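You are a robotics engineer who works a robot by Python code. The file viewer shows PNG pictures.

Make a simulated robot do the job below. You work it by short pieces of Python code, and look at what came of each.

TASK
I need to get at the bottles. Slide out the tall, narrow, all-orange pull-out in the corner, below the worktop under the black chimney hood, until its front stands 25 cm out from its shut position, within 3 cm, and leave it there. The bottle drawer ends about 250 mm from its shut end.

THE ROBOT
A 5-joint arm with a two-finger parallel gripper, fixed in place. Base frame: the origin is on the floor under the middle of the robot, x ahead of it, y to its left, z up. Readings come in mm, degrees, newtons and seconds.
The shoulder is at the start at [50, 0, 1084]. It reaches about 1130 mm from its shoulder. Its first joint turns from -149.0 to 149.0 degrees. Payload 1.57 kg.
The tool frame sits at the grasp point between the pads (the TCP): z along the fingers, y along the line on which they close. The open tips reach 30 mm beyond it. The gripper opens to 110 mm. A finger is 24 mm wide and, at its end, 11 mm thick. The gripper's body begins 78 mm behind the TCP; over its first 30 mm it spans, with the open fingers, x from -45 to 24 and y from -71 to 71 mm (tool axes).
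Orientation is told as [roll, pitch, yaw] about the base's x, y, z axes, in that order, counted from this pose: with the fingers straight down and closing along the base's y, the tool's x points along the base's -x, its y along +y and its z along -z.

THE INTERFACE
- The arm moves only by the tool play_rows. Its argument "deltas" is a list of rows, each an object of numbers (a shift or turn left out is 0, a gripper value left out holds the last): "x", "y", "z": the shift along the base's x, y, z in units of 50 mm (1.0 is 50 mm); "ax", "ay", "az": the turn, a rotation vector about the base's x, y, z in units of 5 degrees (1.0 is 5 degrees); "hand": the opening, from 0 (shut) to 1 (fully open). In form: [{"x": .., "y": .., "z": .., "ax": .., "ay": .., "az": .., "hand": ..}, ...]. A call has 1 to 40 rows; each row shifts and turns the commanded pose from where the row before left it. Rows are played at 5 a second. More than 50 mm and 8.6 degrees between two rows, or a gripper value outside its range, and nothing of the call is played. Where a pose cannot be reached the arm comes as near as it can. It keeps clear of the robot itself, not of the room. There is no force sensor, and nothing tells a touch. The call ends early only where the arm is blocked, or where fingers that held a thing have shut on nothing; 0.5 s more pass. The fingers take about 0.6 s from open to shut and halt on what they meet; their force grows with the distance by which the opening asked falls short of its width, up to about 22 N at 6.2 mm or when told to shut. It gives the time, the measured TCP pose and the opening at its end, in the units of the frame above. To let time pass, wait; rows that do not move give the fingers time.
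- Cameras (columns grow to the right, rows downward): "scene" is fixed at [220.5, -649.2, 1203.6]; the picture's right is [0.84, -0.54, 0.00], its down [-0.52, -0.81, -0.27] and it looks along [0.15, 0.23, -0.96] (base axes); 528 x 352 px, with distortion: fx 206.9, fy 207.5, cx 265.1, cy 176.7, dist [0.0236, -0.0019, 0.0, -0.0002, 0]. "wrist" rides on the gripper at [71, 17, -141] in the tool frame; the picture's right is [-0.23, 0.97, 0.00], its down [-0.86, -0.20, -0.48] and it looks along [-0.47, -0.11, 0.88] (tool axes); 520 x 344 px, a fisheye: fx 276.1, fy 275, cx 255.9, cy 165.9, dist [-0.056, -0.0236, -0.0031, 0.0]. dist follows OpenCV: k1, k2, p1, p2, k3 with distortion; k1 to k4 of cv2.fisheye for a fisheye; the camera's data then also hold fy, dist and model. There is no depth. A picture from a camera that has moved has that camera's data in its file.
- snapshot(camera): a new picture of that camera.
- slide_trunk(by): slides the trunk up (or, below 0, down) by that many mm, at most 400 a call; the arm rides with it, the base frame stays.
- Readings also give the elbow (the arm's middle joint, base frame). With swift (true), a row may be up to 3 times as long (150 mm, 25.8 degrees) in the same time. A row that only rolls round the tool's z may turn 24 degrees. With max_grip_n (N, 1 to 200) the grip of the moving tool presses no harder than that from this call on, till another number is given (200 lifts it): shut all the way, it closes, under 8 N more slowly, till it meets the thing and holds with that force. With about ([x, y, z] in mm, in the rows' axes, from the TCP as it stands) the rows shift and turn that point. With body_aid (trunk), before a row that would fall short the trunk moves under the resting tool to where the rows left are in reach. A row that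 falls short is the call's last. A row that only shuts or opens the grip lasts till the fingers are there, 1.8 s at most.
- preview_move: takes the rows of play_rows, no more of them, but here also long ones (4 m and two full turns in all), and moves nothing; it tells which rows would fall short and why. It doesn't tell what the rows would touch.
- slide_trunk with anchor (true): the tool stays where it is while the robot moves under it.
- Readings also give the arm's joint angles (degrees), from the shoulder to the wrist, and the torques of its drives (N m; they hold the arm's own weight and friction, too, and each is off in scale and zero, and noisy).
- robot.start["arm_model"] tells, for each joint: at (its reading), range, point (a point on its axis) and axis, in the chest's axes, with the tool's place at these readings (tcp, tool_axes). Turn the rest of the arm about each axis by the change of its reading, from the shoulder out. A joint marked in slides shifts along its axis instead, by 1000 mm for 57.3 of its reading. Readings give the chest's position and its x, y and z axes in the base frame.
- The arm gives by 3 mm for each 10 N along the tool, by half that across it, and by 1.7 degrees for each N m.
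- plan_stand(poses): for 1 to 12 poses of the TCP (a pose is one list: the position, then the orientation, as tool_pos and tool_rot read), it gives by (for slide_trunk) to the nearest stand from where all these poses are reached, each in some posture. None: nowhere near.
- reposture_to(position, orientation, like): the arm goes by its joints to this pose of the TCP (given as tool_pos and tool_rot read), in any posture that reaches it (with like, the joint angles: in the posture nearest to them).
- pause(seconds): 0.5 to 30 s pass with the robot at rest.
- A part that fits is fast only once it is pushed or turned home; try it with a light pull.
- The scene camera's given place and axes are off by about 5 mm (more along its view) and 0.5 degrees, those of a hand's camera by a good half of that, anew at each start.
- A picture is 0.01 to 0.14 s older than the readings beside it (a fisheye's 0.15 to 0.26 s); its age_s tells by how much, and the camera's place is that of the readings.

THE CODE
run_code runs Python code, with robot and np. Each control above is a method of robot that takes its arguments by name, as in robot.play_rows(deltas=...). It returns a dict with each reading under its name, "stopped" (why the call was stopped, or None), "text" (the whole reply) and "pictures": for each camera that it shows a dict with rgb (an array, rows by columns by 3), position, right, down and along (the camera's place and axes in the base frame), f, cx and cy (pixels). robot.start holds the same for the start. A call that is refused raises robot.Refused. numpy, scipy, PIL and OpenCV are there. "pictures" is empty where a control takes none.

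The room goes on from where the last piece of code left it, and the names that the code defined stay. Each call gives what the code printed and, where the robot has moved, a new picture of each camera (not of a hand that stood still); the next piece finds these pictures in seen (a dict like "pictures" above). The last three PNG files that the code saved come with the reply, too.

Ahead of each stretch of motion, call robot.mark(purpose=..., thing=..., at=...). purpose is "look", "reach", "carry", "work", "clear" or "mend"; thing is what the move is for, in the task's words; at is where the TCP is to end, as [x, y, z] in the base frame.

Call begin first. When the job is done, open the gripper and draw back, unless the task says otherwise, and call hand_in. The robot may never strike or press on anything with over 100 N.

Request:
begin()

```text
The code runs in /workdir/runs/start0.
time_s: 0.0
tool_pos: [413.3, -420.8, 845.4]
tool_rot: [0.0, 0.0, 0.1]
grip_width: 110.2
joint angles: [49.2, 0.0, 0.0, 2.0, 0.0, -90.0, -49.1]
joint torques: [-0.08, 0.05, 0.04, -0.2, 0.02, -0.02, 0.0]
elbow: [347.2, -344.2, 1082.5]
trunk travel left (down, up): [-579.0, 391.0]
chest position: [-0.8, 0.6, 1084.9]
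chest axes: [[1.0, -0.0002, 0.0], [0.0002, 1.0, 0.0], [0.0, 0.0, 1.0]]
at 0 s; pictures: scene, wrist
```

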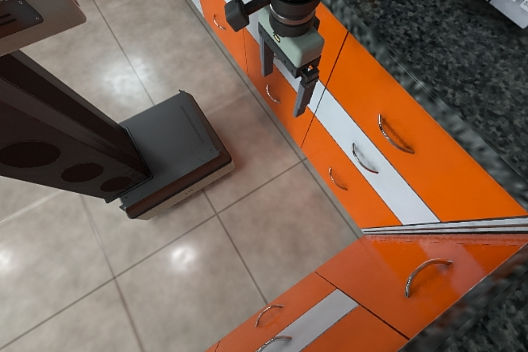

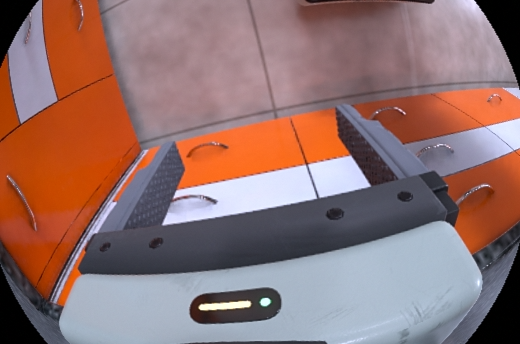

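```python
import json, cv2
from PIL import Image
s=robot.start
print({k:v for k,v in s.items() if k not in('pictures','text')})
for c,p in s['pictures'].items():
    print(c,{k:v for k,v in p.items() if k!='rgb'})
    Image.fromarray(p['rgb']).resize((p['rgb'].shape[1]*3,p['rgb'].shape[0]*3),Image.LANCZOS).save(c+'0.png')
```

```text
{'stopped': None, 'time_s': 0.0, 'tool_pos': [413.3, -420.8, 845.4], 'tool_rot': [0.0, 0.0, 0.1], 'grip_width': 110.2, 'joint angles': [49.2, 0.0, 0.0, 2.0, 0.0, -90.0, -49.1], 'joint torques': [-0.08, 0.05, 0.04, -0.2, 0.02, -0.02, 0.0], 'elbow': [347.2, -344.2, 1082.5], 'trunk travel left (down, up)': [-579.0, 391.0], 'chest position': [-0.8, 0.6, 1084.9], 'chest axes': [[1.0, -0.0002, 0.0], [0.0002, 1.0, 0.0], [0.0, 0.0, 1.0]], 'arm_model': {'at': [49.15, 0.01, 0.0, 2.05, -0.01, -90.0, -49.14], 'range': [[-147.0, 147.0], [0.0, 0.0], [0.0, 0.0], [0.0, 22.0], [-164.0, 164.0], [-115.0, 115.0], [-172.0, 172.0]], 'point': [[50.0, 0.0, -109.8], [50.0, 0.0, 0.2], [311.6, -302.6, 0.2], [348.1, -344.7, 0.2], [348.1, -344.7, 0.2], [413.5, -420.4, 0.2], [413.5, -420.4, -64.8]], 'axis': [[0.0, 0.0, -1.0], [0.0, 0.0, 0.0], [0.0, 0.0, 0.0], [0.6541, -0.7565, 0.0], [0.6541, -0.7565, 0.0], [-0.7565, -0.6541, 0.0001], [-0.0001, 0.0, -1.0]], 'slides': [False, False, False, True, False, False, False], 'tcp': [413.5, -420.4, -237.8], 'tool_axes': [[-1.0, 0.0002, 0.0001], [0.0002, 1.0, 0.0], [-0.0001, 0.0, -1.0]]}}
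scene {'position': array([ 220.5, -649.2, 1203.6]), 'right': array([ 0.8389, -0.5442,  0.    ]), 'down': array([-0.5241, -0.808 , -0.2692]), 'along': array([ 0.1465,  0.2259, -0.9631]), 'f': 206.9, 'cx': 265.1, 'cy': 176.7, 'fy': 207.5, 'dist': array([ 0.0236, -0.0019,  0.    , -0.0002,  0.    ]), 'model': 'radial', 'age_s': 0.129}
wrist {'position': array([ 342.3, -404.4,  984.7]), 'right': array([2.260e-01, 9.742e-01, 4.000e-04]), 'down': array([ 0.855 , -0.1986,  0.479 ]), 'along': array([ 0.4668, -0.108 , -0.8778]), 'f': 276.1, 'cx': 255.9, 'cy': 165.9, 'fy': 275.0, 'dist': array([-0.056 , -0.0236, -0.0031,  0.    ]), 'model': 'fisheye', 'age_s': 0.188}
at 0 s; pictures: scene0.png, wrist0.png
```

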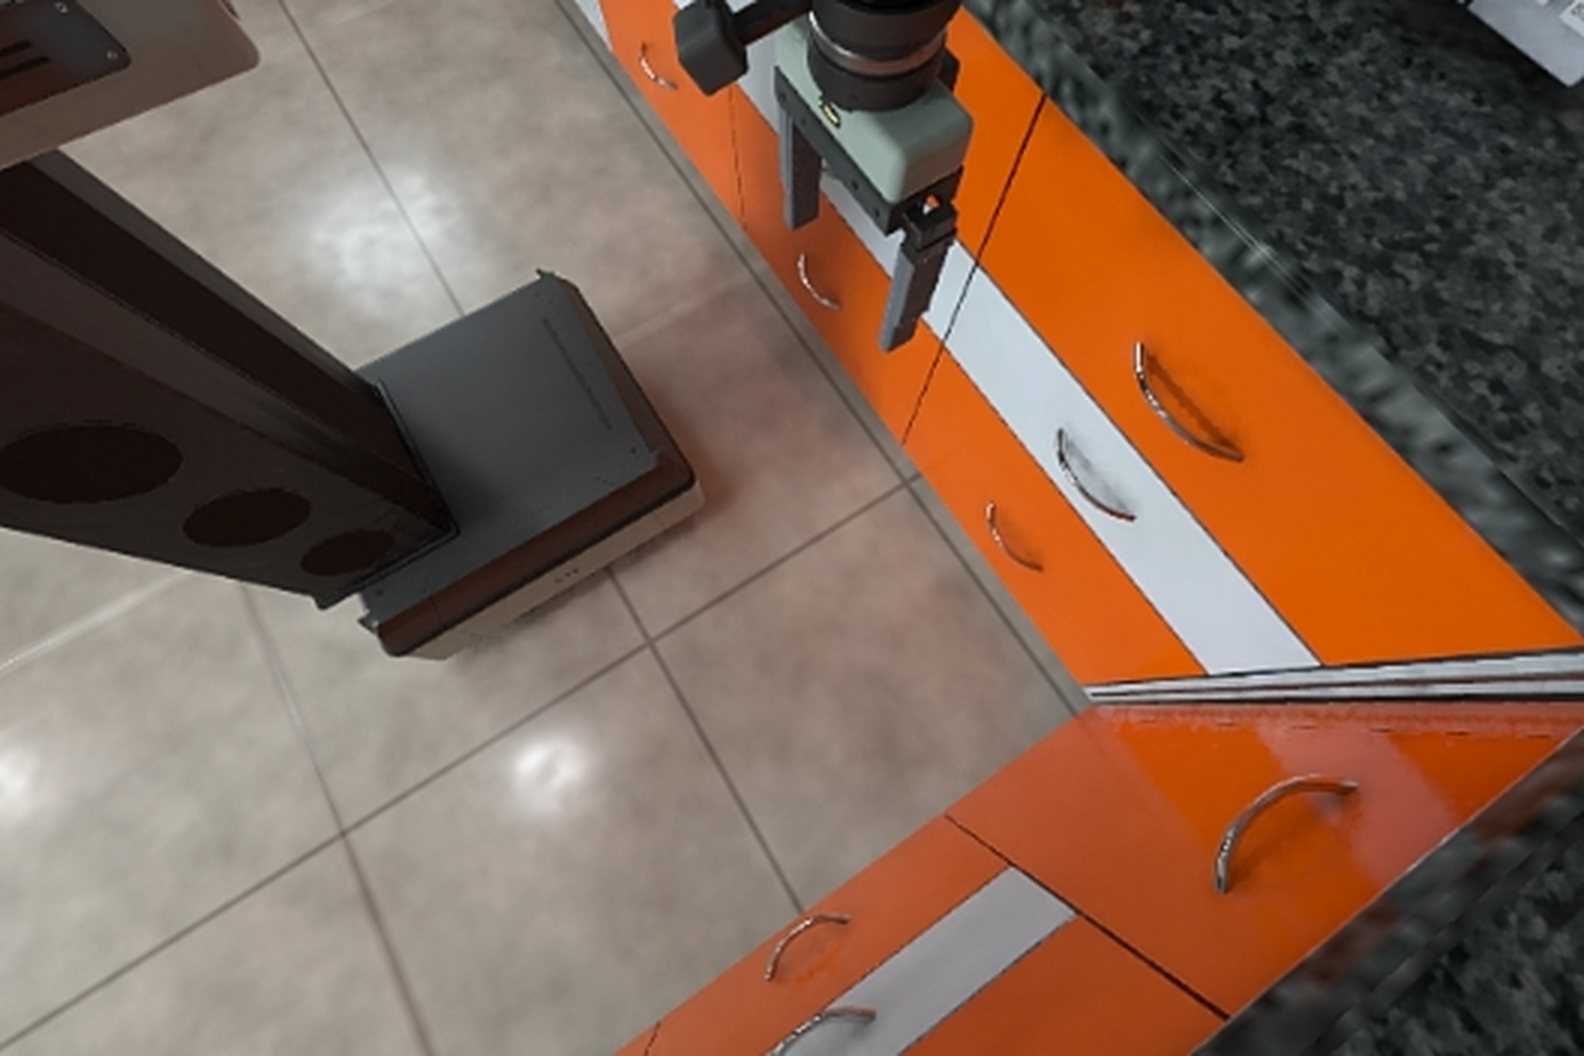

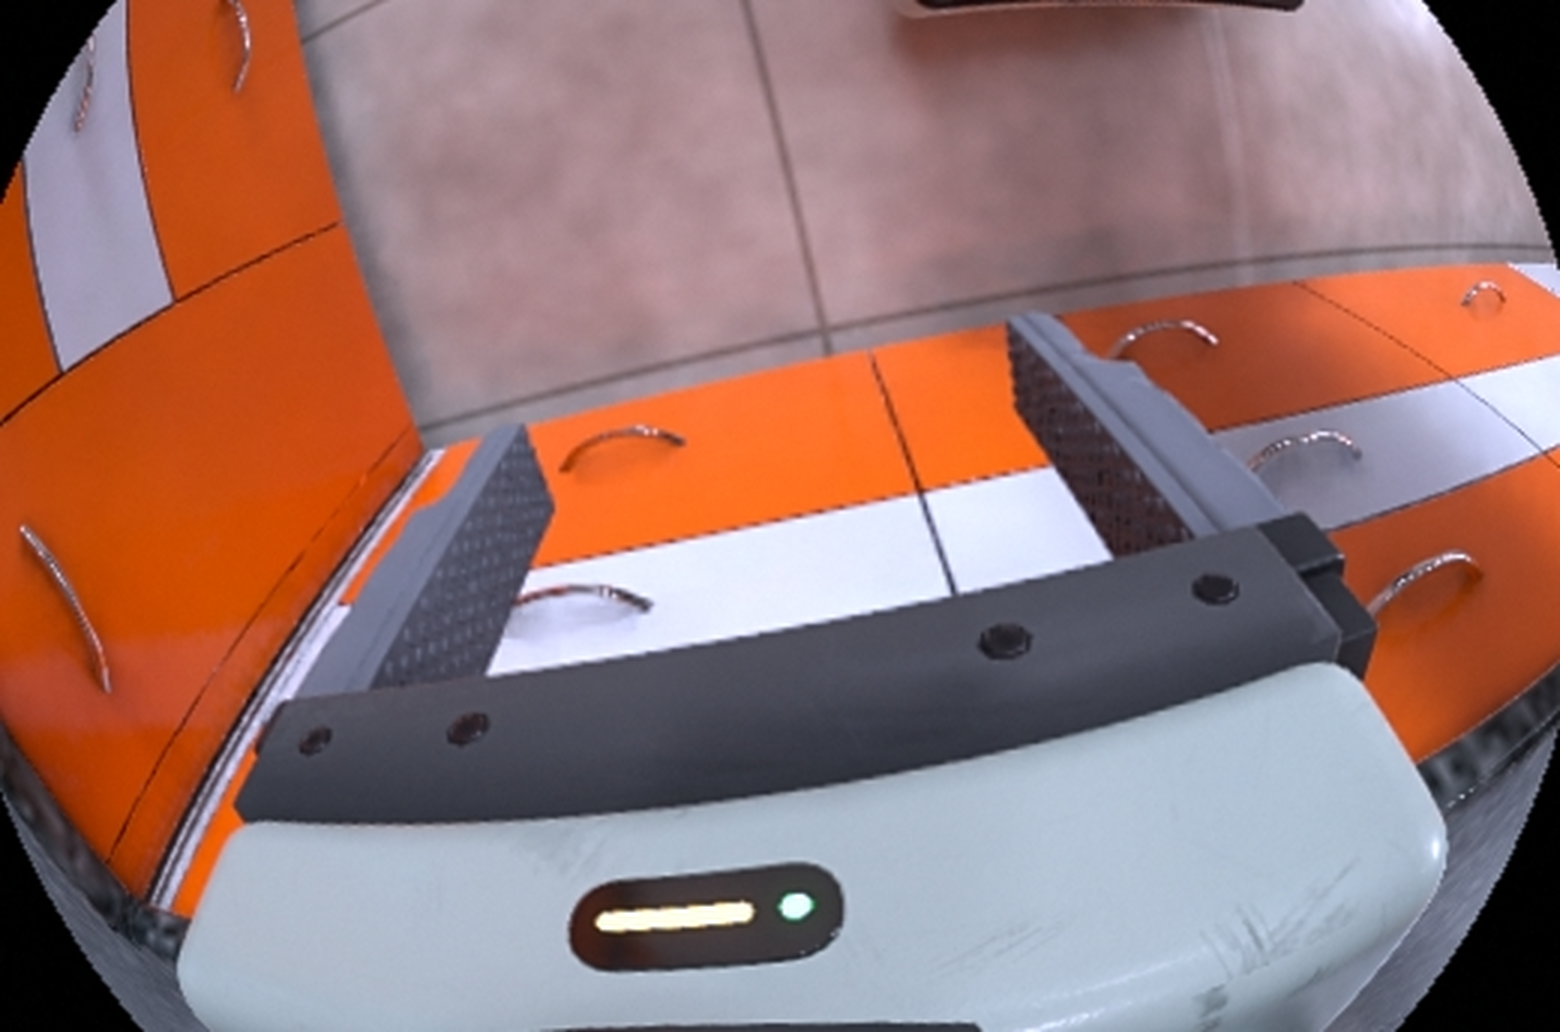

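```python
def ray(p,u,v):
    K=np.array([[p['f'],0,p['cx']],[0,p['fy'],p['cy']],[0,0,1.]])
    pt=np.array([[[u,v]]],float)
    if p['model']=='fisheye': n=cv2.fisheye.undistortPoints(pt,K,np.array(p['dist'],float))[0,0]
    else: n=cv2.undistortPoints(pt,K,np.array(p['dist'],float))[0,0]
    d=n[0]*np.array(p['right'])+n[1]*np.array(p['down'])+np.array(p['along'])
    return np.array(p['position'],float),d/np.linalg.norm(d)
def proj(p,X):
    K=np.array([[p['f'],0,p['cx']],[0,p['fy'],p['cy']],[0,0,1.]])
    R=np.array([p['right'],p['down'],p['along']])
    Y=((np.atleast_2d(X)-p['position'])@R.T).astype(float)
    if p['model']=='fisheye': return cv2.fisheye.projectPoints(Y[None],np.zeros(3),np.zeros(3),K,np.array(p['dist'],float))[0][0]
    return cv2.projectPoints(Y,np.zeros(3),np.zeros(3),K,np.array(p['dist'],float))[0][:,0]
def tri(rs):
    A=sum(np.eye(3)-np.outer(d,d) for o,d in rs); b=sum((np.eye(3)-np.outer(d,d))@o for o,d in rs)
    X=np.linalg.solve(A,b)
    return X.round(1),[round(float(np.linalg.norm(np.cross(X-o,d))),1) for o,d in rs]
def hit(r,ax,val):
    o,d=r; return (o+d*(val-o[ax])/d[ax]).round(1)
S0=s['pictures']['scene'];W0=s['pictures']['wrist']
f3=lambda u,v:((u+.5)/3-.5,(v+.5)/3-.5)
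for n,a,b in [('h end corner',(1355,788),(108,692)),('h end outer',(1222,891),(25,528)),('bottom outer',(946,815),(340,222)),('white c1',(1012,867),(174,302)),('white c2',(1077,915),(63,372)),('corner bottom',(1090,700),(428,450)),
  ('low handle A',(1040,568),(563,470)),('low handle B',(992,503),(683,442)),('seam bottom',(903,443),(870,352)),('mid handle B',(1062,431),(650,606)),('lowh',(849,918),(238,92))]:
    print(n,tri([ray(S0,*f3(*a)),ray(W0,*f3(*b))]))
def crop(p,box,k,name):
    Image.fromarray(p['rgb']).crop(box).resize(((box[2]-box[0])*k,(box[3]-box[1])*k),Image.BICUBIC).save(name)
crop(S0,(380,230,480,320),10,'a.png');crop(W0,(0,160,80,250),10,'b.png')
```

```text
h end corner (array([ 535.7, -919.9,  704.8]), [1.0, 1.0])
h end outer (array([ 404.6, -917.7,  703.7]), [1.4, 1.4])
bottom outer (array([ 331.5, -923.8,  102.4]), [0.8, 0.8])
white c1 (array([ 328.5, -920.3,  442.3]), [1.3, 1.3])
white c2 (array([ 328.8, -920.8,  603. ]), [0.7, 0.7])
corner bottom (array([ 643. , -911. ,  109.8]), [0.4, 0.4])
low handle A (array([ 643.5, -682.3,  271.6]), [0.5, 0.5])
low handle B (array([ 647.3, -559.2,  265.1]), [1.4, 1.4])
seam bottom (array([ 647.5, -360.2,  119.9]), [0.2, 0.2])
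mid handle B (array([ 649.9, -558.9,  528.9]), [1.4, 1.4])
lowh (array([ 135.1, -917.7,  255.3]), [3.8, 3.8])
at 0 s; pictures: a.png, b.png
```

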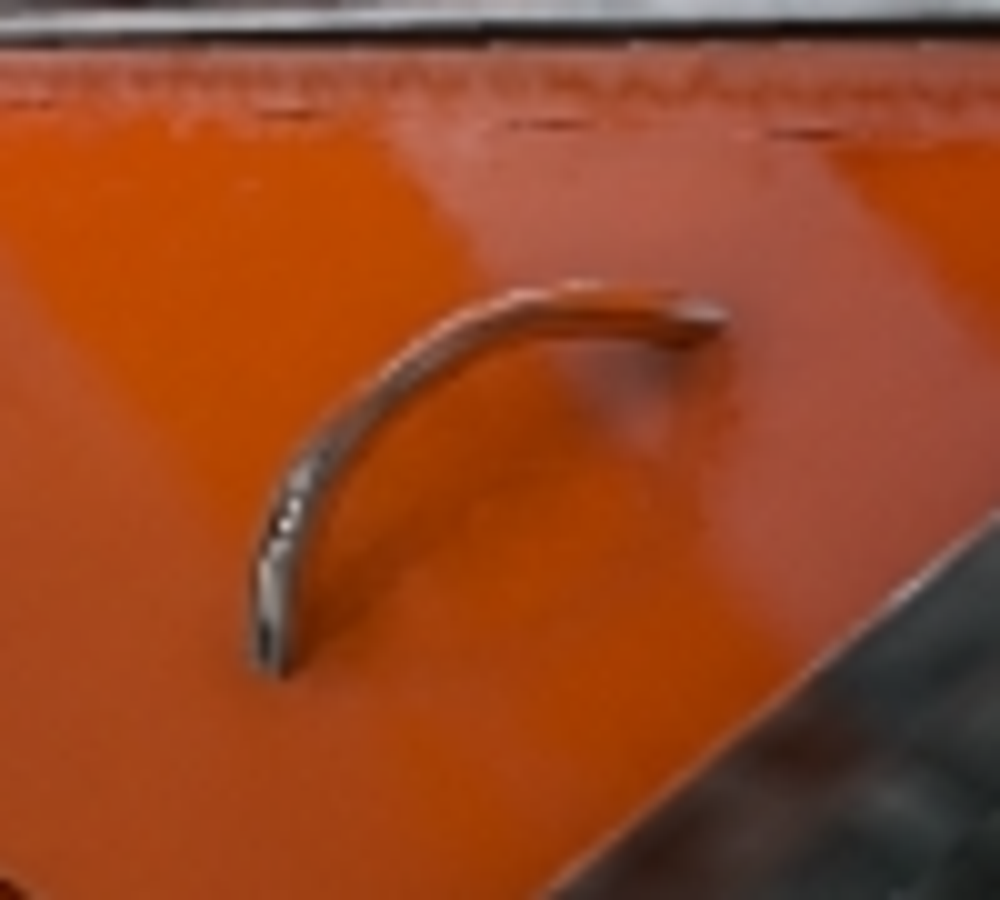

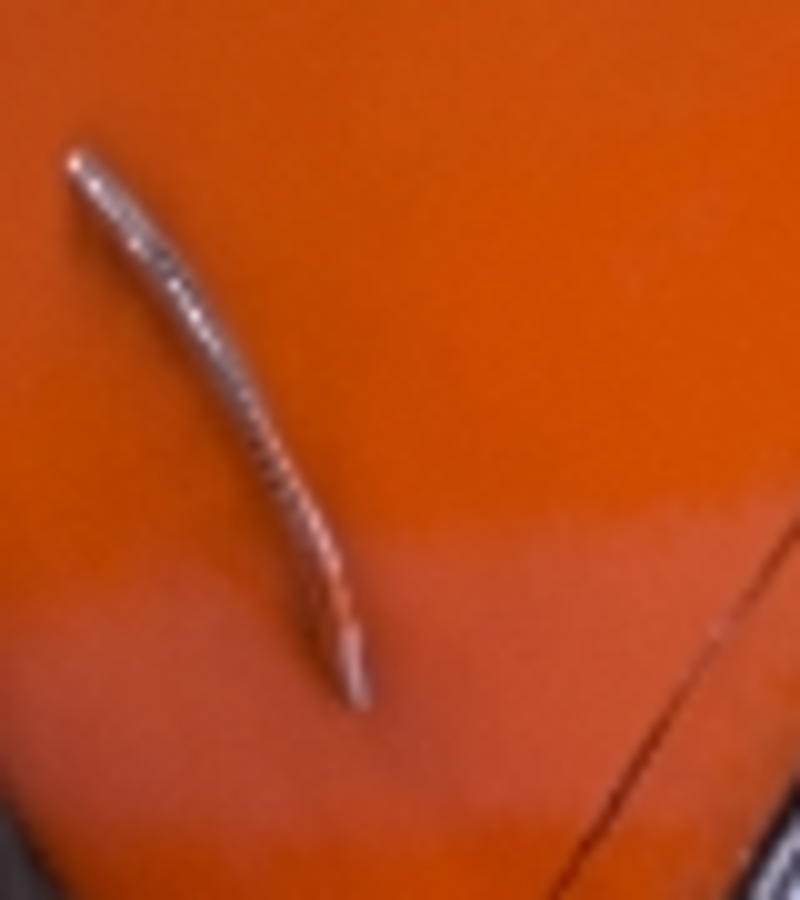

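```python
g=lambda u,v:(380+(u+.5)/10-.5,230+(v+.5)/10-.5)
for uv in [(272,670),(275,570),(305,480),(370,405),(440,345),(520,308),(600,308),(715,322)]:
    print(hit(ray(S0,*g(*uv)),2,704))
print('seam',hit(ray(S0,*g(550,124)),1,-920),hit(ray(W0,*f3(108,860)),1,-920))
print('top',hit(ray(S0,*f3(1230,1018)),1,-920),hit(ray(S0,*f3(1580,730)),1,-920))
print('top handle on x wall',[hit(ray(S0,*f3(*uv)),0,648) for uv in [(1140,345),(1242,458)]])
print(robot.plan_stand(poses=[[470,-820,704,-90,0,0],[470,-885,704,-90,0,0],[470,-635,704,-90,0,0],[470,-570,704,-90,0,0]])['text'])
d=(np.array([470,-810,704])-s['tool_pos'])
n=14
print(robot.preview_move(deltas=[dict(x=d[0]/50/n,y=d[1]/50/n,z=d[2]/50/n,ax=-18/n)]*n)['text'])
```

```text
[ 405.7 -917.6  704. ]
[ 419.7 -904.   704. ]
[ 437.6 -894.6  704. ]
[ 460.1 -891.2  704. ]
[ 481.7 -890.5  704. ]
[ 501.9 -894.4  704. ]
[ 516.5 -903.6  704. ]
[ 535.4 -918.9  704. ]
seam [ 607.  -920.   591.3] [ 605.1 -920.   809.6]
top [ 333.5 -920.   789.4] [ 617.1 -920.   792.9]
top handle on x wall [array([ 648. , -555.8,  708.3]), array([ 648. , -684.7,  707.5])]
by: None
would fall short: row 1, 2, 3, 4, 5, 6, 7, 8, 9, 10, 11, 12, 13, 14 (row 1: the arm can't take that pose from this posture; short by 26.0 mm and 6.0 degrees; no clear posture reaches the last pose from here; with body_aid the robot looks for a place from which the rows are in reach)
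at 0 s; pictures: scene, wrist
```

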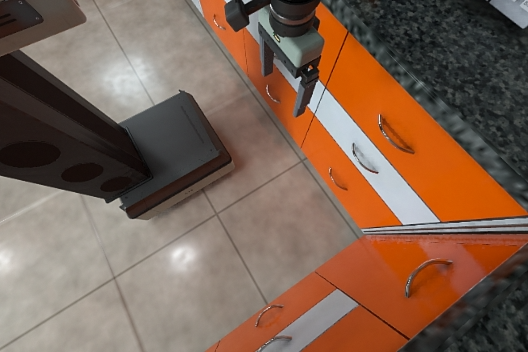

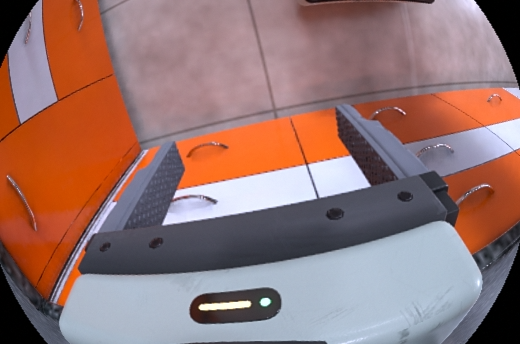

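```python
from scipy.spatial.transform import Rotation as Rot
for z in (704,685,695,710,735,784,1084):
  for rot in ([-90,0,0],[90,0,180]):
    print(z,rot,robot.plan_stand(poses=[[470,-885,z]+rot])['text'])
L=238.
def path(w0,w1,a0,a1,n):
    P=[];
    for i in range(n+1):
        t=i/n; a=np.radians(a0+(a1-a0)*t)
        P.append(np.array(w0)*(1-t)+np.array(w1)*t+L*np.array([0,np.sin(a),-np.cos(a)]))
    return [dict(x=(P[i+1]-P[i])[0]/50,y=(P[i+1]-P[i])[1]/50,z=(P[i+1]-P[i])[2]/50,ax=(a1-a0)/n/5) for i in range(n)]
w0=np.array(s['tool_pos'])+[0,0,L]
r=robot.preview_move(deltas=path(w0,[470,-570,w0[2]],0,-90,14)+[dict(y=-1.5),dict(y=2.5),dict(y=2.5),dict(y=1),dict(y=.5),dict(y=.5)]);print(r['text'])
r=robot.preview_move(deltas=[dict(z=-.1)]*10);print(r['text'])
```

```text
704 [-90, 0, 0] by: None
704 [90, 0, 180] by: None
685 [-90, 0, 0] by: -400.0
685 [90, 0, 180] by: -400.0
695 [-90, 0, 0] by: None
695 [90, 0, 180] by: None
710 [-90, 0, 0] by: None
710 [90, 0, 180] by: None
735 [-90, 0, 0] by: None
735 [90, 0, 180] by: None
784 [-90, 0, 0] by: -300.0
784 [90, 0, 180] by: -300.0
1084 [-90, 0, 0] by: 0.0
1084 [90, 0, 180] by: 0.0
would fall short: row 20 (row 20: joint 2 at its end (1 is at the shoulder); short by 16.0 mm and 0.0 degrees; no clear posture reaches the last pose from here; it does with the tool turned by [0.0, 0.0, -15.0] degrees about the base axes; with body_aid the robot looks for a place from which the rows are in reach)
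would fall short: row 1, 2, 3, 4, 5, 6, 7, 8, 9, 10 (row 1: the arm can't take that pose from this posture; short by 5.0 mm and 0.0 degrees; the last pose is in reach with the trunk moved by -50.0 mm; with body_aid the robot looks for a place from which the rows are in reach)
at 0 s; pictures: scene, wrist
```

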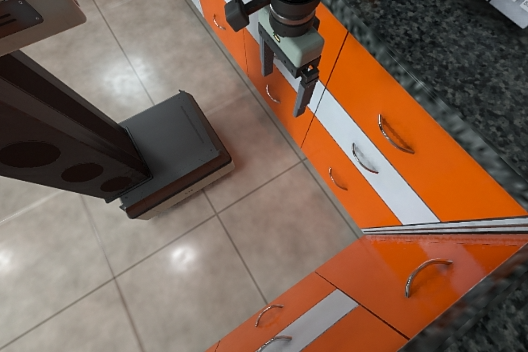

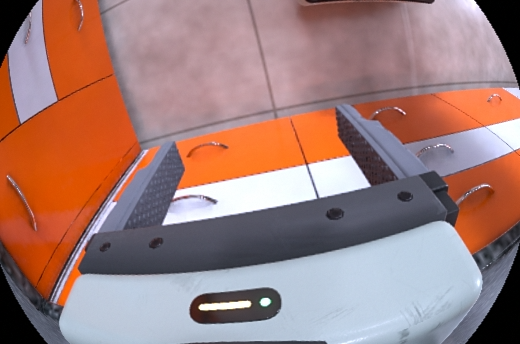

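```python
robot.mark(purpose="reach",thing="handle of the orange pull-out",at=[470,-808,704])
r=robot.slide_trunk(by=-380);print(r['text'])
w0=np.array(r['tool_pos'])+[0,0,L]
rows=path(w0,[470,-570,w0[2]],0,-90,14)
for i,q in enumerate(rows): q['hand']=1-0.6*(i+1)/14
pv=robot.preview_move(deltas=rows);print(pv['text'])
if 'would fall short: row' not in pv['text']:
    r=robot.play_rows(deltas=rows);print(r['text'])
```

```text
time_s: 4.7
tool_pos: [412.0, -420.2, 464.2]
tool_rot: [0.0, 0.0, 0.1]
grip_width: 110.2
joint angles: [49.2, 0.0, 0.0, 2.0, 0.0, -90.0, -49.2]
joint torques: [0.11, 0.02, 0.02, -0.41, -0.02, -0.04, 0.0]
elbow: [347.5, -344.7, 703.6]
trunk travel left (down, up): [-199.0, 771.0]
chest position: [-0.4, -0.9, 702.2]
chest axes: [[1.0, -0.0001, 0.0], [0.0001, 1.0, 0.0], [0.0, 0.0, 1.0]]
every row is in reach
time_s: 8.1
tool_pos: [470.1, -808.2, 703.1]
tool_rot: [-90.1, -0.1, -0.1]
grip_width: 44.1
joint angles: [53.5, 0.0, 0.0, 10.8, -90.1, -36.5, 0.2]
joint torques: [0.51, 0.03, 0.03, -0.43, -0.89, 0.05, 0.02]
elbow: [409.4, -490.1, 703.0]
joints allow a turn about the tool's z of: [170.0, -170.0]
trunk travel left (down, up): [-199.0, 771.0]
chest position: [-0.4, -0.9, 702.4]
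chest axes: [[1.0, -0.0001, 0.0], [0.0001, 1.0, 0.0], [0.0, 0.0, 1.0]]
at 8 s; pictures: scene, wrist
```

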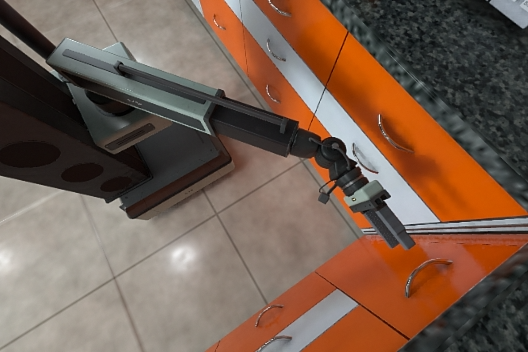

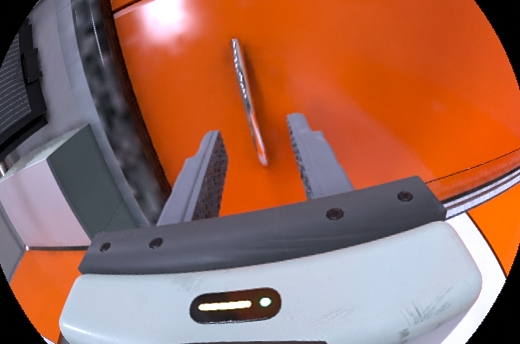

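```python
S1=seen['scene'];W1=seen['wrist']
print({k:v for k,v in W1.items() if k!='rgb'})
H=np.array([hit(ray(S0,*g(*uv)),2,704) for uv in [(272,670),(275,570),(305,480),(370,405),(440,345),(520,308),(600,308),(715,322)]])
def over(p,box,k,pts,name):
    im=np.array(Image.fromarray(p['rgb']).crop(box).resize(((box[2]-box[0])*k,(box[3]-box[1])*k),Image.BICUBIC))
    for u,v in proj(p,np.array(pts,float)):
        cv2.circle(im,(int((u-box[0]+.5)*k),int((v-box[1]+.5)*k)),3,(0,255,0),-1)
    Image.fromarray(im).save(name)
t=np.array(r['tool_pos'])
tips=[t+[a,-30,b] for a in(-12,12) for b in(-22,22)]
over(W1,(170,20,350,220),5,list(H)+tips,'a.png')
over(S1,(350,190,480,320),8,list(H)+tips,'b.png')
print(tri([ray(S0,*g(272,672)),ray(W0,*f3(25,528)),ray(W1,235,40)]))
print(tri([ray(S0,*g(720,322)),ray(W0,*f3(108,692)),ray(W1,264.5,164)]))
```

```text
{'position': array([ 398.4, -667.7,  686. ]), 'right': array([ 0.2304, -0.0015, -0.9731]), 'down': array([0.856 , 0.4759, 0.202 ]), 'along': array([ 0.4628, -0.8795,  0.111 ]), 'f': 276.1, 'cx': 255.9, 'cy': 165.9, 'fy': 275.0, 'dist': array([-0.056 , -0.0236, -0.0031,  0.    ]), 'model': 'fisheye', 'age_s': 0.189}
(array([ 403. , -915.8,  705.7]), [1.8, 1.4, 1.5])
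(array([ 533. , -917.3,  708.1]), [0.6, 2.6, 3.1])
at 8 s; pictures: a.png, b.png
```

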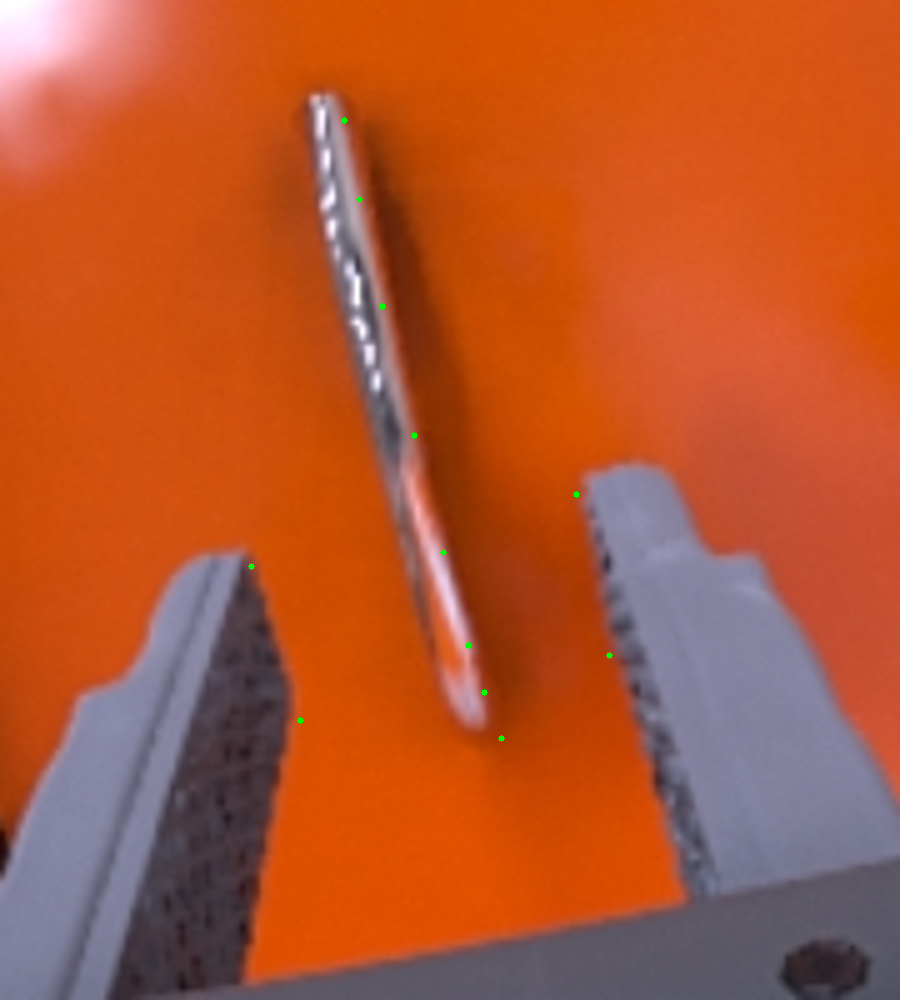

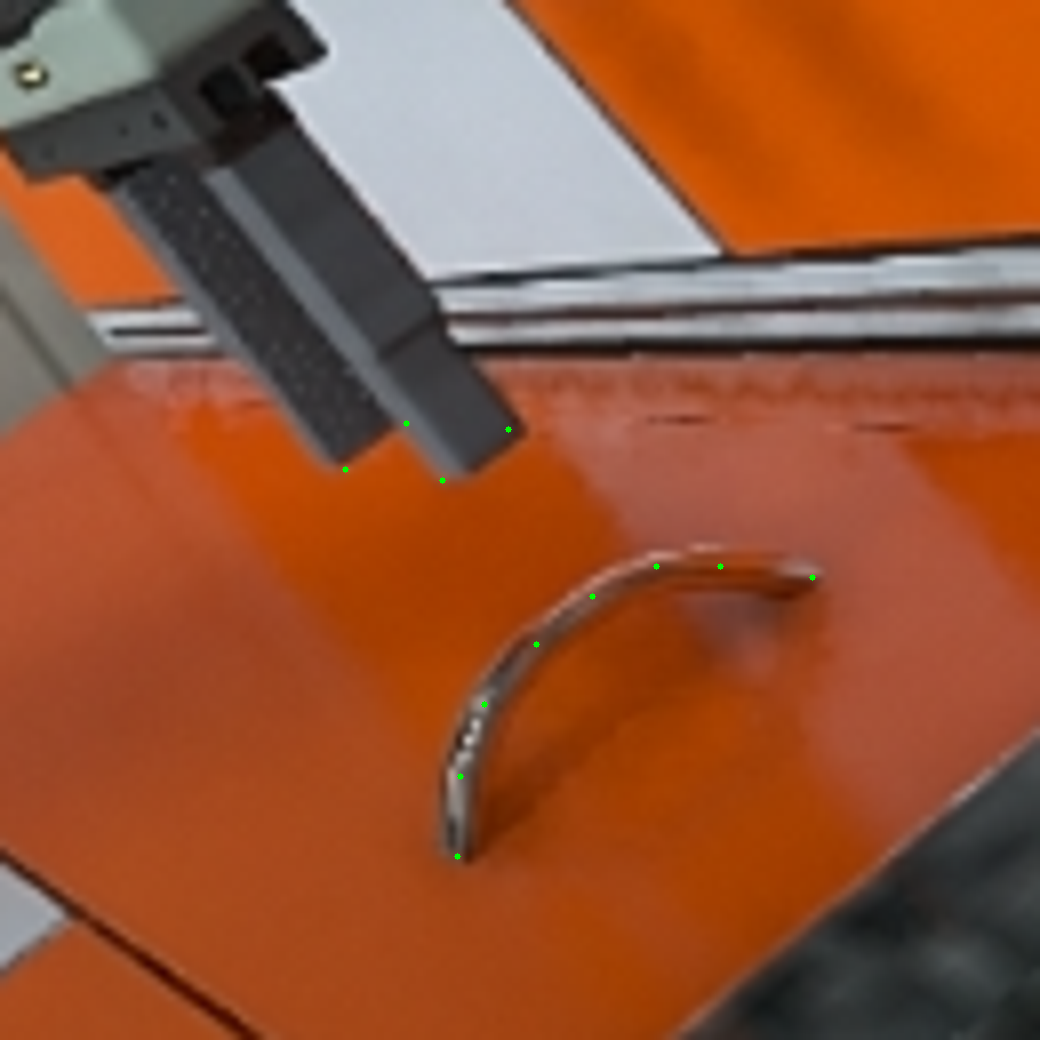

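```python
robot.mark(purpose="reach",thing="handle of the orange pull-out",at=[468,-879,707])
rows=path([470,-570,703],[468,-641,703],-90,-90.8,5)
pv=robot.preview_move(deltas=rows);print(pv['text'])
if 'would fall short: row' not in pv['text']:
    r=robot.play_rows(deltas=rows+[dict(hand=0)]);print(r['text'])
    for c,box,k in(('wrist',(150,20,370,240),4),('scene',(350,190,480,320),8)):
        crop(robot.snapshot(camera=c)['pictures'][c],box,k,c+'.png')
```

```text
every row is in reach
time_s: 10.4
tool_pos: [470.6, -879.6, 706.9]
tool_rot: [-90.9, 0.1, -0.1]
grip_width: 8.7
joint angles: [56.7, 0.0, 0.0, 14.1, -91.5, -33.4, 1.1]
joint torques: [-0.2, 0.02, 0.03, 0.36, -0.62, 0.04, -0.05]
elbow: [415.4, -558.7, 703.0]
joints allow a turn about the tool's z of: [170.0, -170.0]
trunk travel left (down, up): [-199.0, 771.0]
chest position: [-0.4, -0.9, 702.4]
chest axes: [[1.0, -0.0001, 0.0001], [0.0001, 1.0, -0.0001], [-0.0001, 0.0001, 1.0]]
at 10 s; pictures: scene, wrist, wrist.png, scene.png
```

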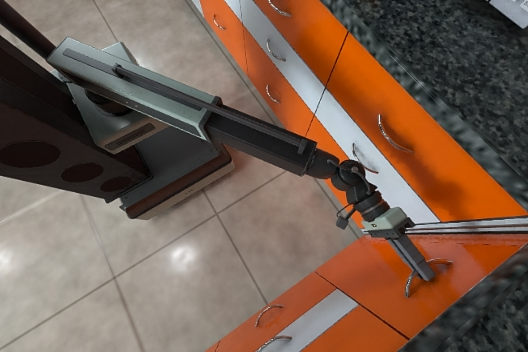

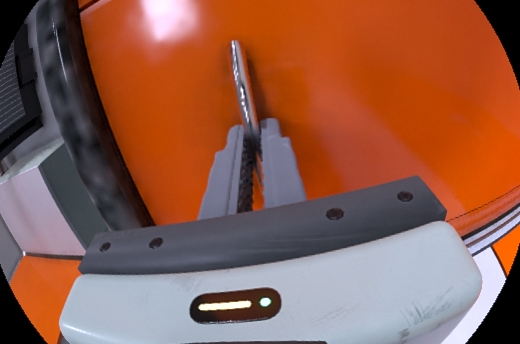

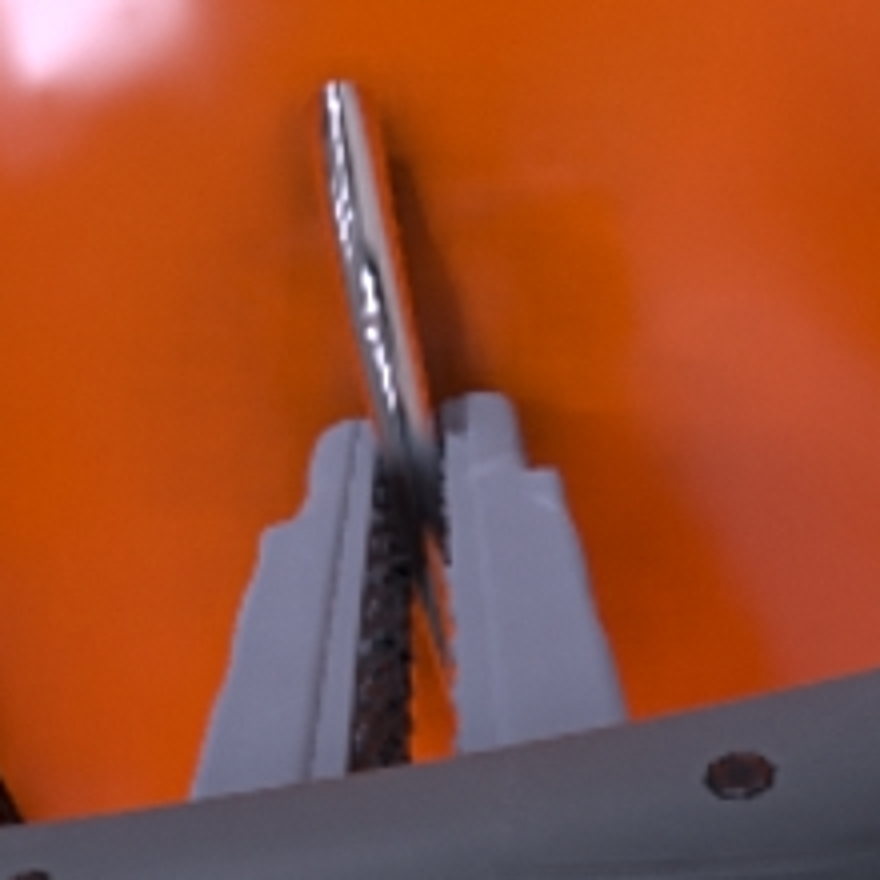

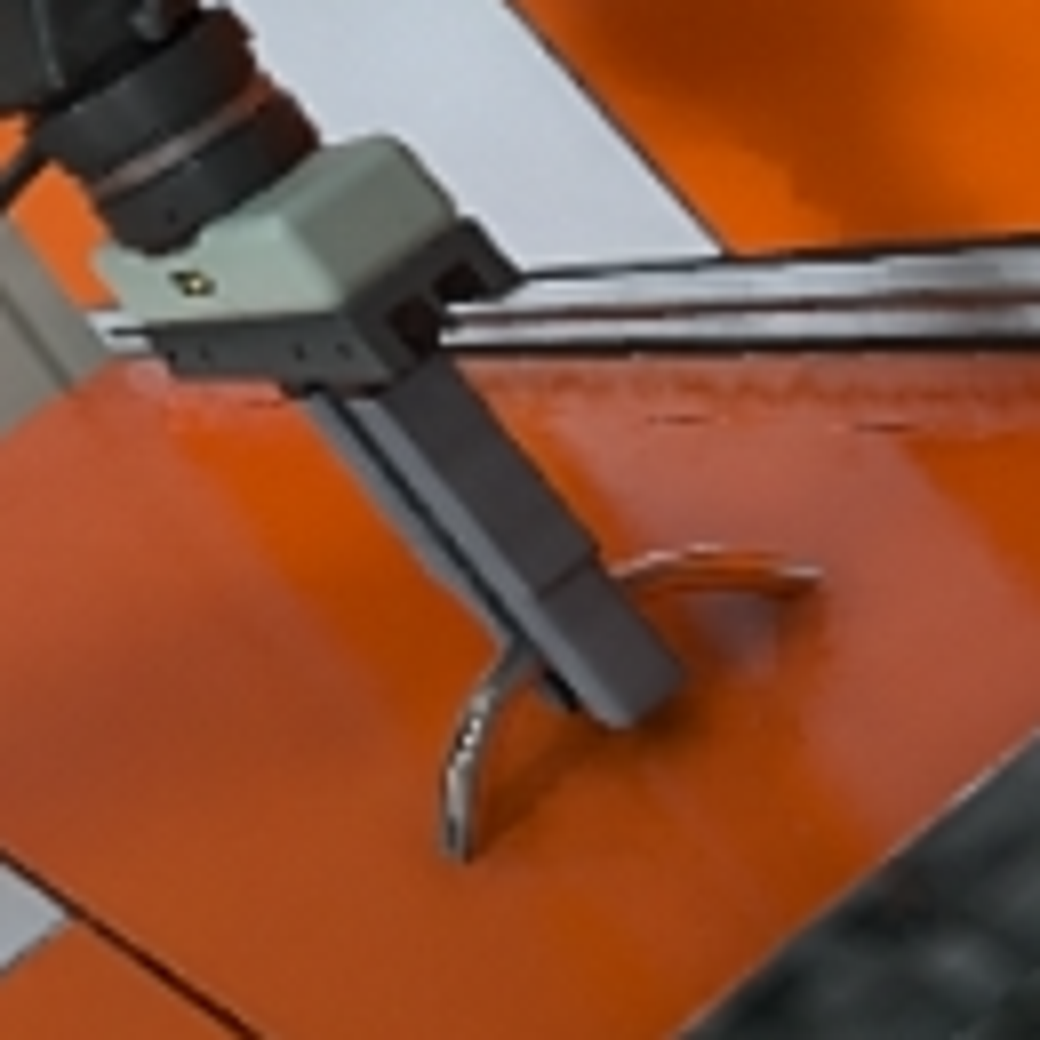

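```python
W2=seen['wrist'];t0=np.array(r['tool_pos'])
robot.mark(purpose="work",thing="orange bottle pull-out",at=[470,-635,707])
n=24
v=np.minimum(1,np.minimum((np.arange(n)+1)/6,(n-np.arange(n))/7));v=v/v.sum()*244
r=robot.play_rows(deltas=[dict(y=float(q/50)) for q in v]);print(r['text'])
S3=robot.snapshot(camera='scene')['pictures']['scene'];W3=robot.snapshot(camera='wrist')['pictures']['wrist']
crop(S3,(264,100,528,352),4,'scene.png');crop(W3,(150,20,370,240),4,'wrist.png')
```

```text
time_s: 15.5
tool_pos: [468.8, -637.9, 707.5]
tool_rot: [-90.9, 0.1, 0.1]
grip_width: 8.7
joint angles: [43.6, 0.0, 0.0, 3.4, -91.2, -46.3, 0.8]
joint torques: [0.14, 0.05, 0.02, -7.44, -0.52, -1.31, -0.12]
elbow: [399.0, -331.0, 702.2]
joints allow a turn about the tool's z of: [170.0, -170.0]
trunk travel left (down, up): [-199.0, 771.0]
chest position: [-0.3, -1.0, 702.4]
chest axes: [[1.0, -0.0001, -0.0002], [0.0001, 1.0, 0.0002], [0.0002, -0.0002, 1.0]]
at 16 s; pictures: scene, wrist, scene.png, wrist.png
```

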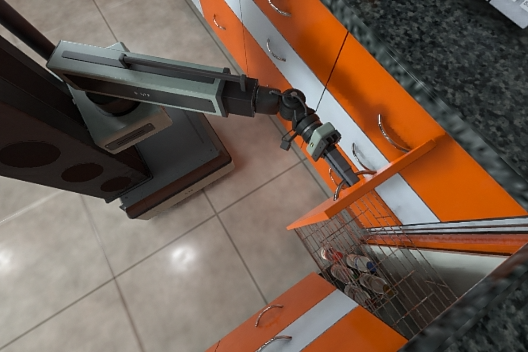

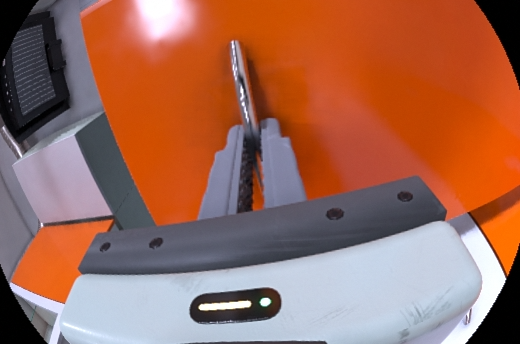

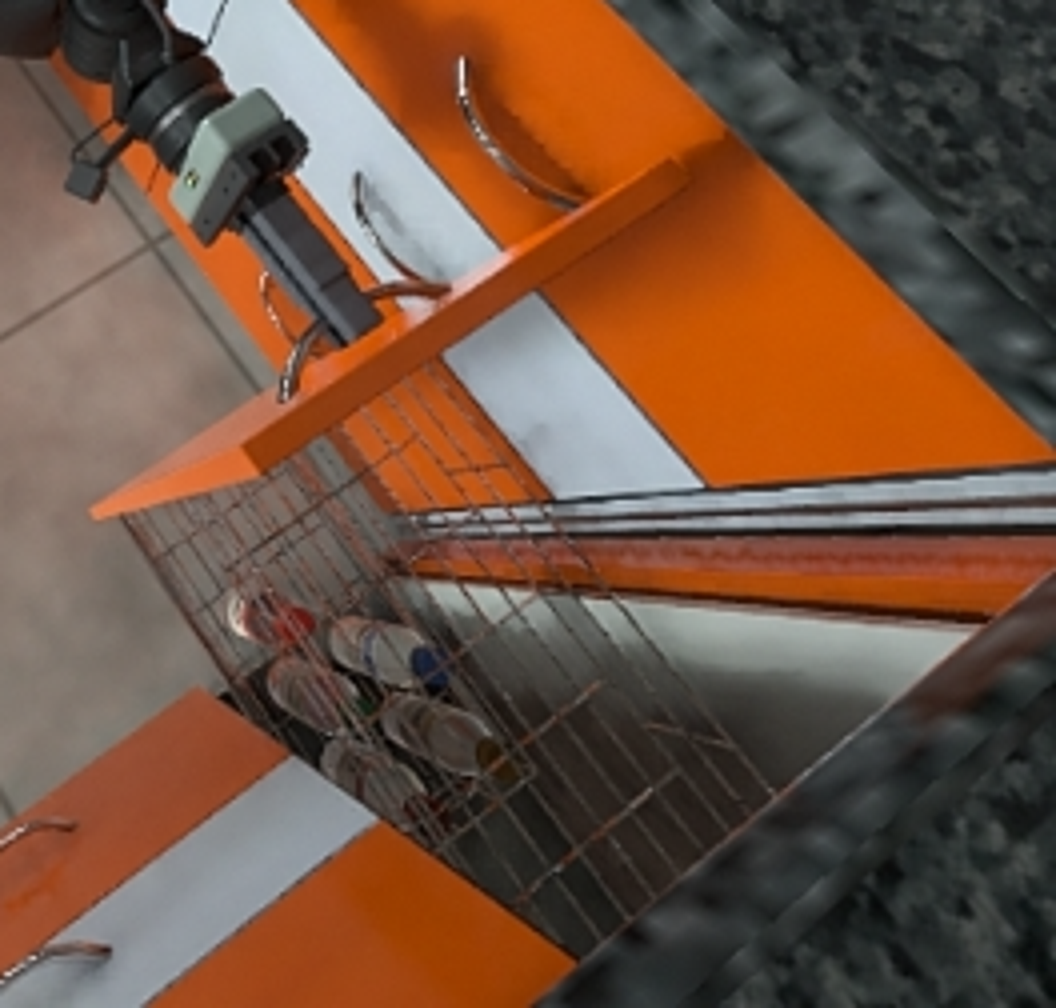

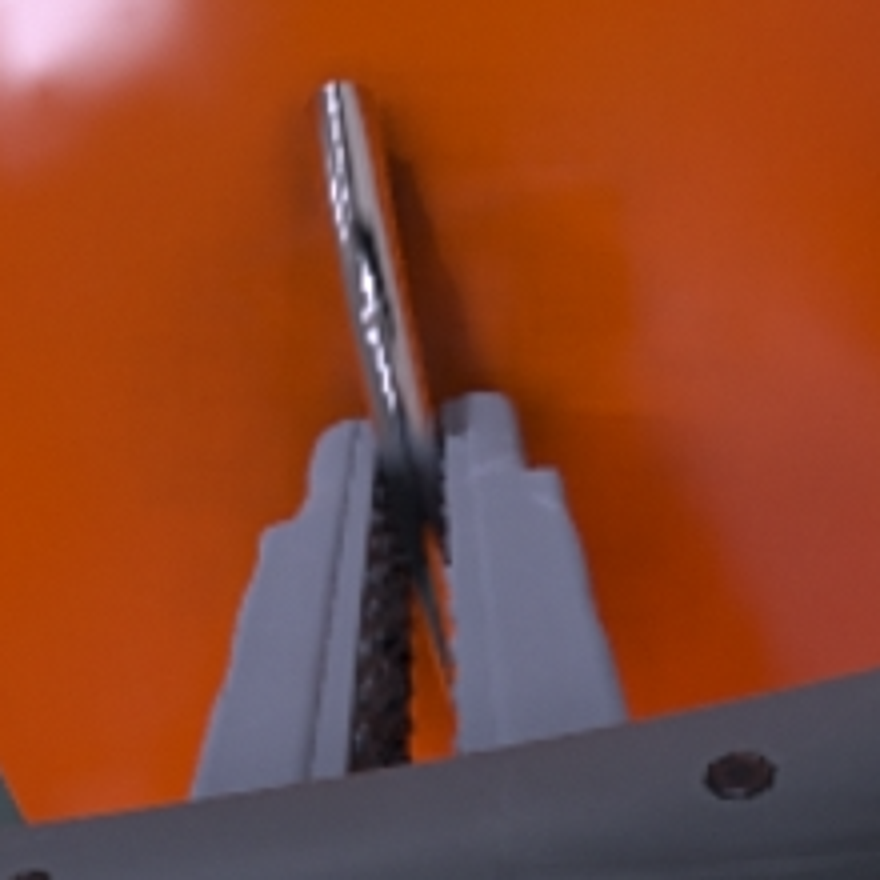

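```python
robot.mark(purpose="clear",thing="orange bottle pull-out",at=[487,-535,707])
rows=[dict(hand=.45)]+[dict(y=a,x=b,hand=h) for a,b,h in[(.25,0,.55),(.45,.04,.7),(.55,.12,.85),(.5,.14,1),(.25,.08,1)]]
pv=robot.preview_move(deltas=rows);print(pv['text'])
if 'would fall short: row' not in pv['text']:
    r=robot.play_rows(deltas=rows);print(r['text'])
    S4=robot.snapshot(camera='scene')['pictures']['scene'];W4=robot.snapshot(camera='wrist')['pictures']['wrist']
    H=np.array([hit(ray(S0,*g(*uv)),2,707) for uv in [(272,670),(275,570),(305,480),(370,405),(440,345),(520,308),(600,308),(715,322)]])
    over(S4,(280,110,460,320),6,H+[0,242,0],'a.png');over(W4,(170,20,350,220),5,H+[0,242,0],'b.png')
```

```text
every row is in reach
time_s: 17.6
tool_pos: [488.2, -534.2, 706.3]
tool_rot: [-91.0, 0.0, 0.1]
grip_width: 110.0
joint angles: [34.2, 0.0, 0.0, 0.5, -91.2, -55.7, 0.6]
joint torques: [0.51, 0.02, 0.02, -0.52, -1.03, 0.03, -0.07]
elbow: [403.9, -240.2, 703.0]
joints allow a turn about the tool's z of: [170.0, -170.0]
trunk travel left (down, up): [-199.0, 771.0]
chest position: [-0.4, -0.9, 702.4]
chest axes: [[1.0, 0.0, 0.0], [0.0, 1.0, 0.0], [0.0, 0.0, 1.0]]
at 18 s; pictures: scene, wrist, a.png, b.png
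```

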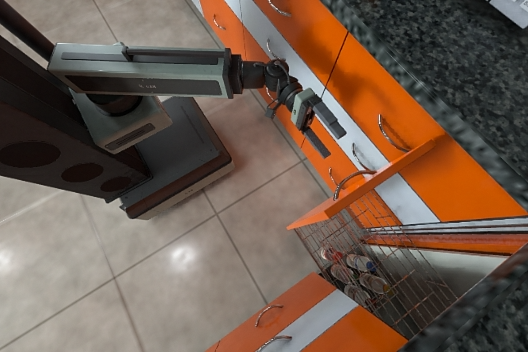

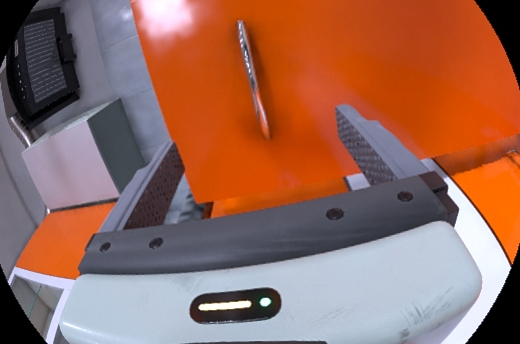

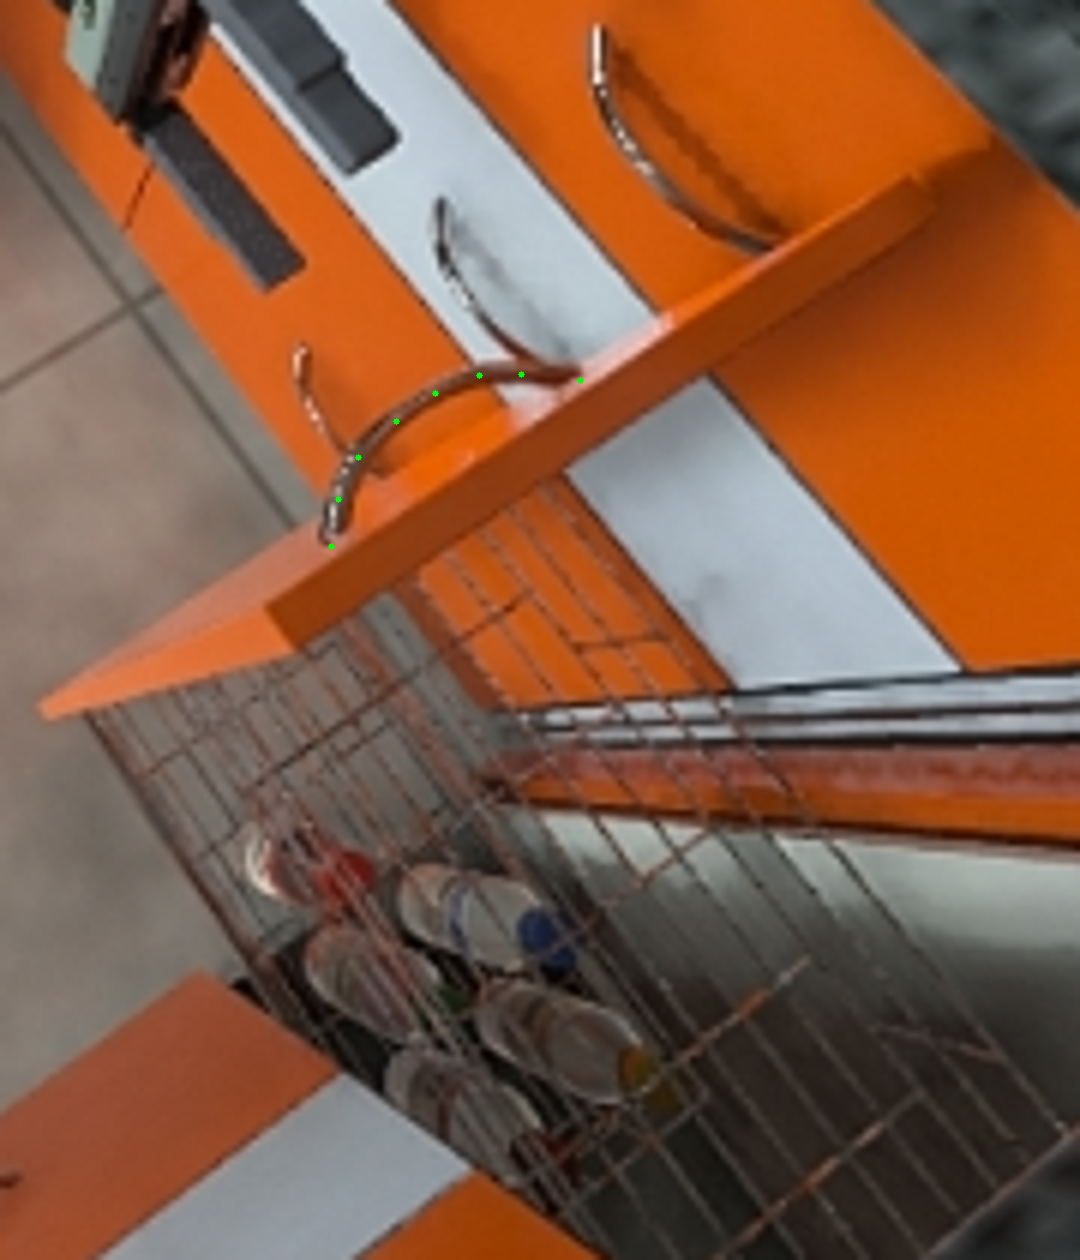

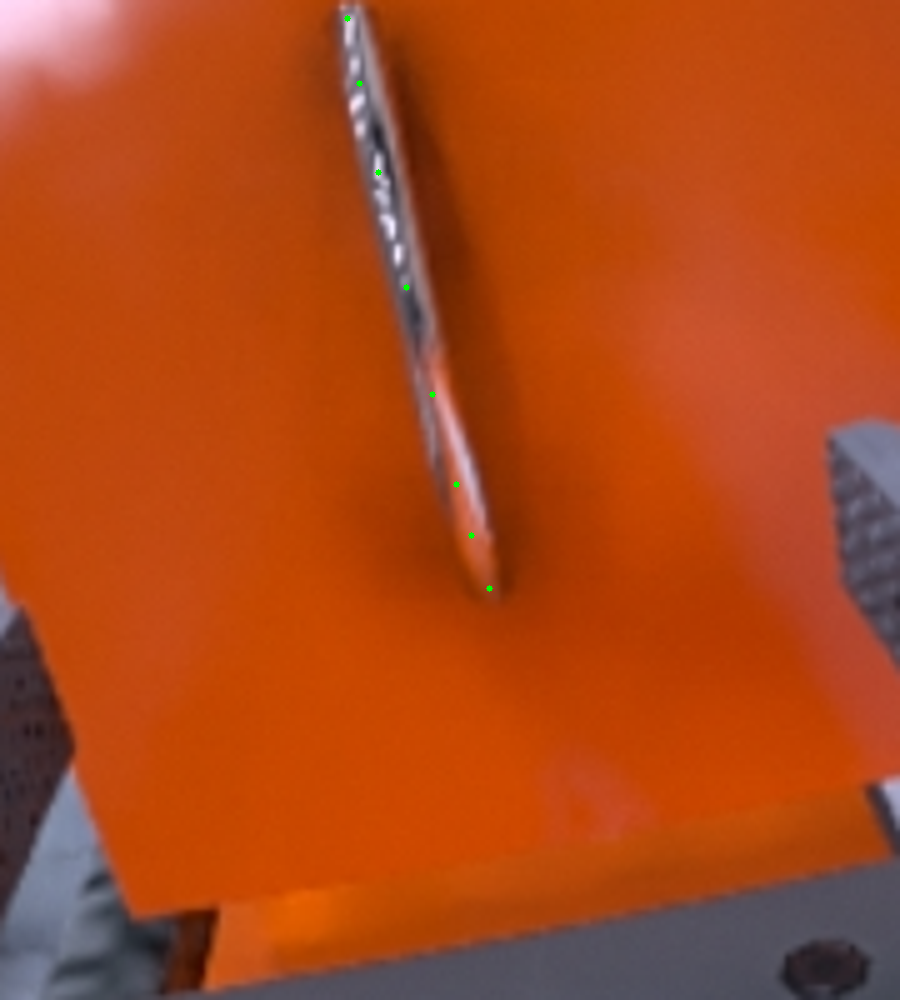

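Request:
hand_in()

```text
Handed in.
```

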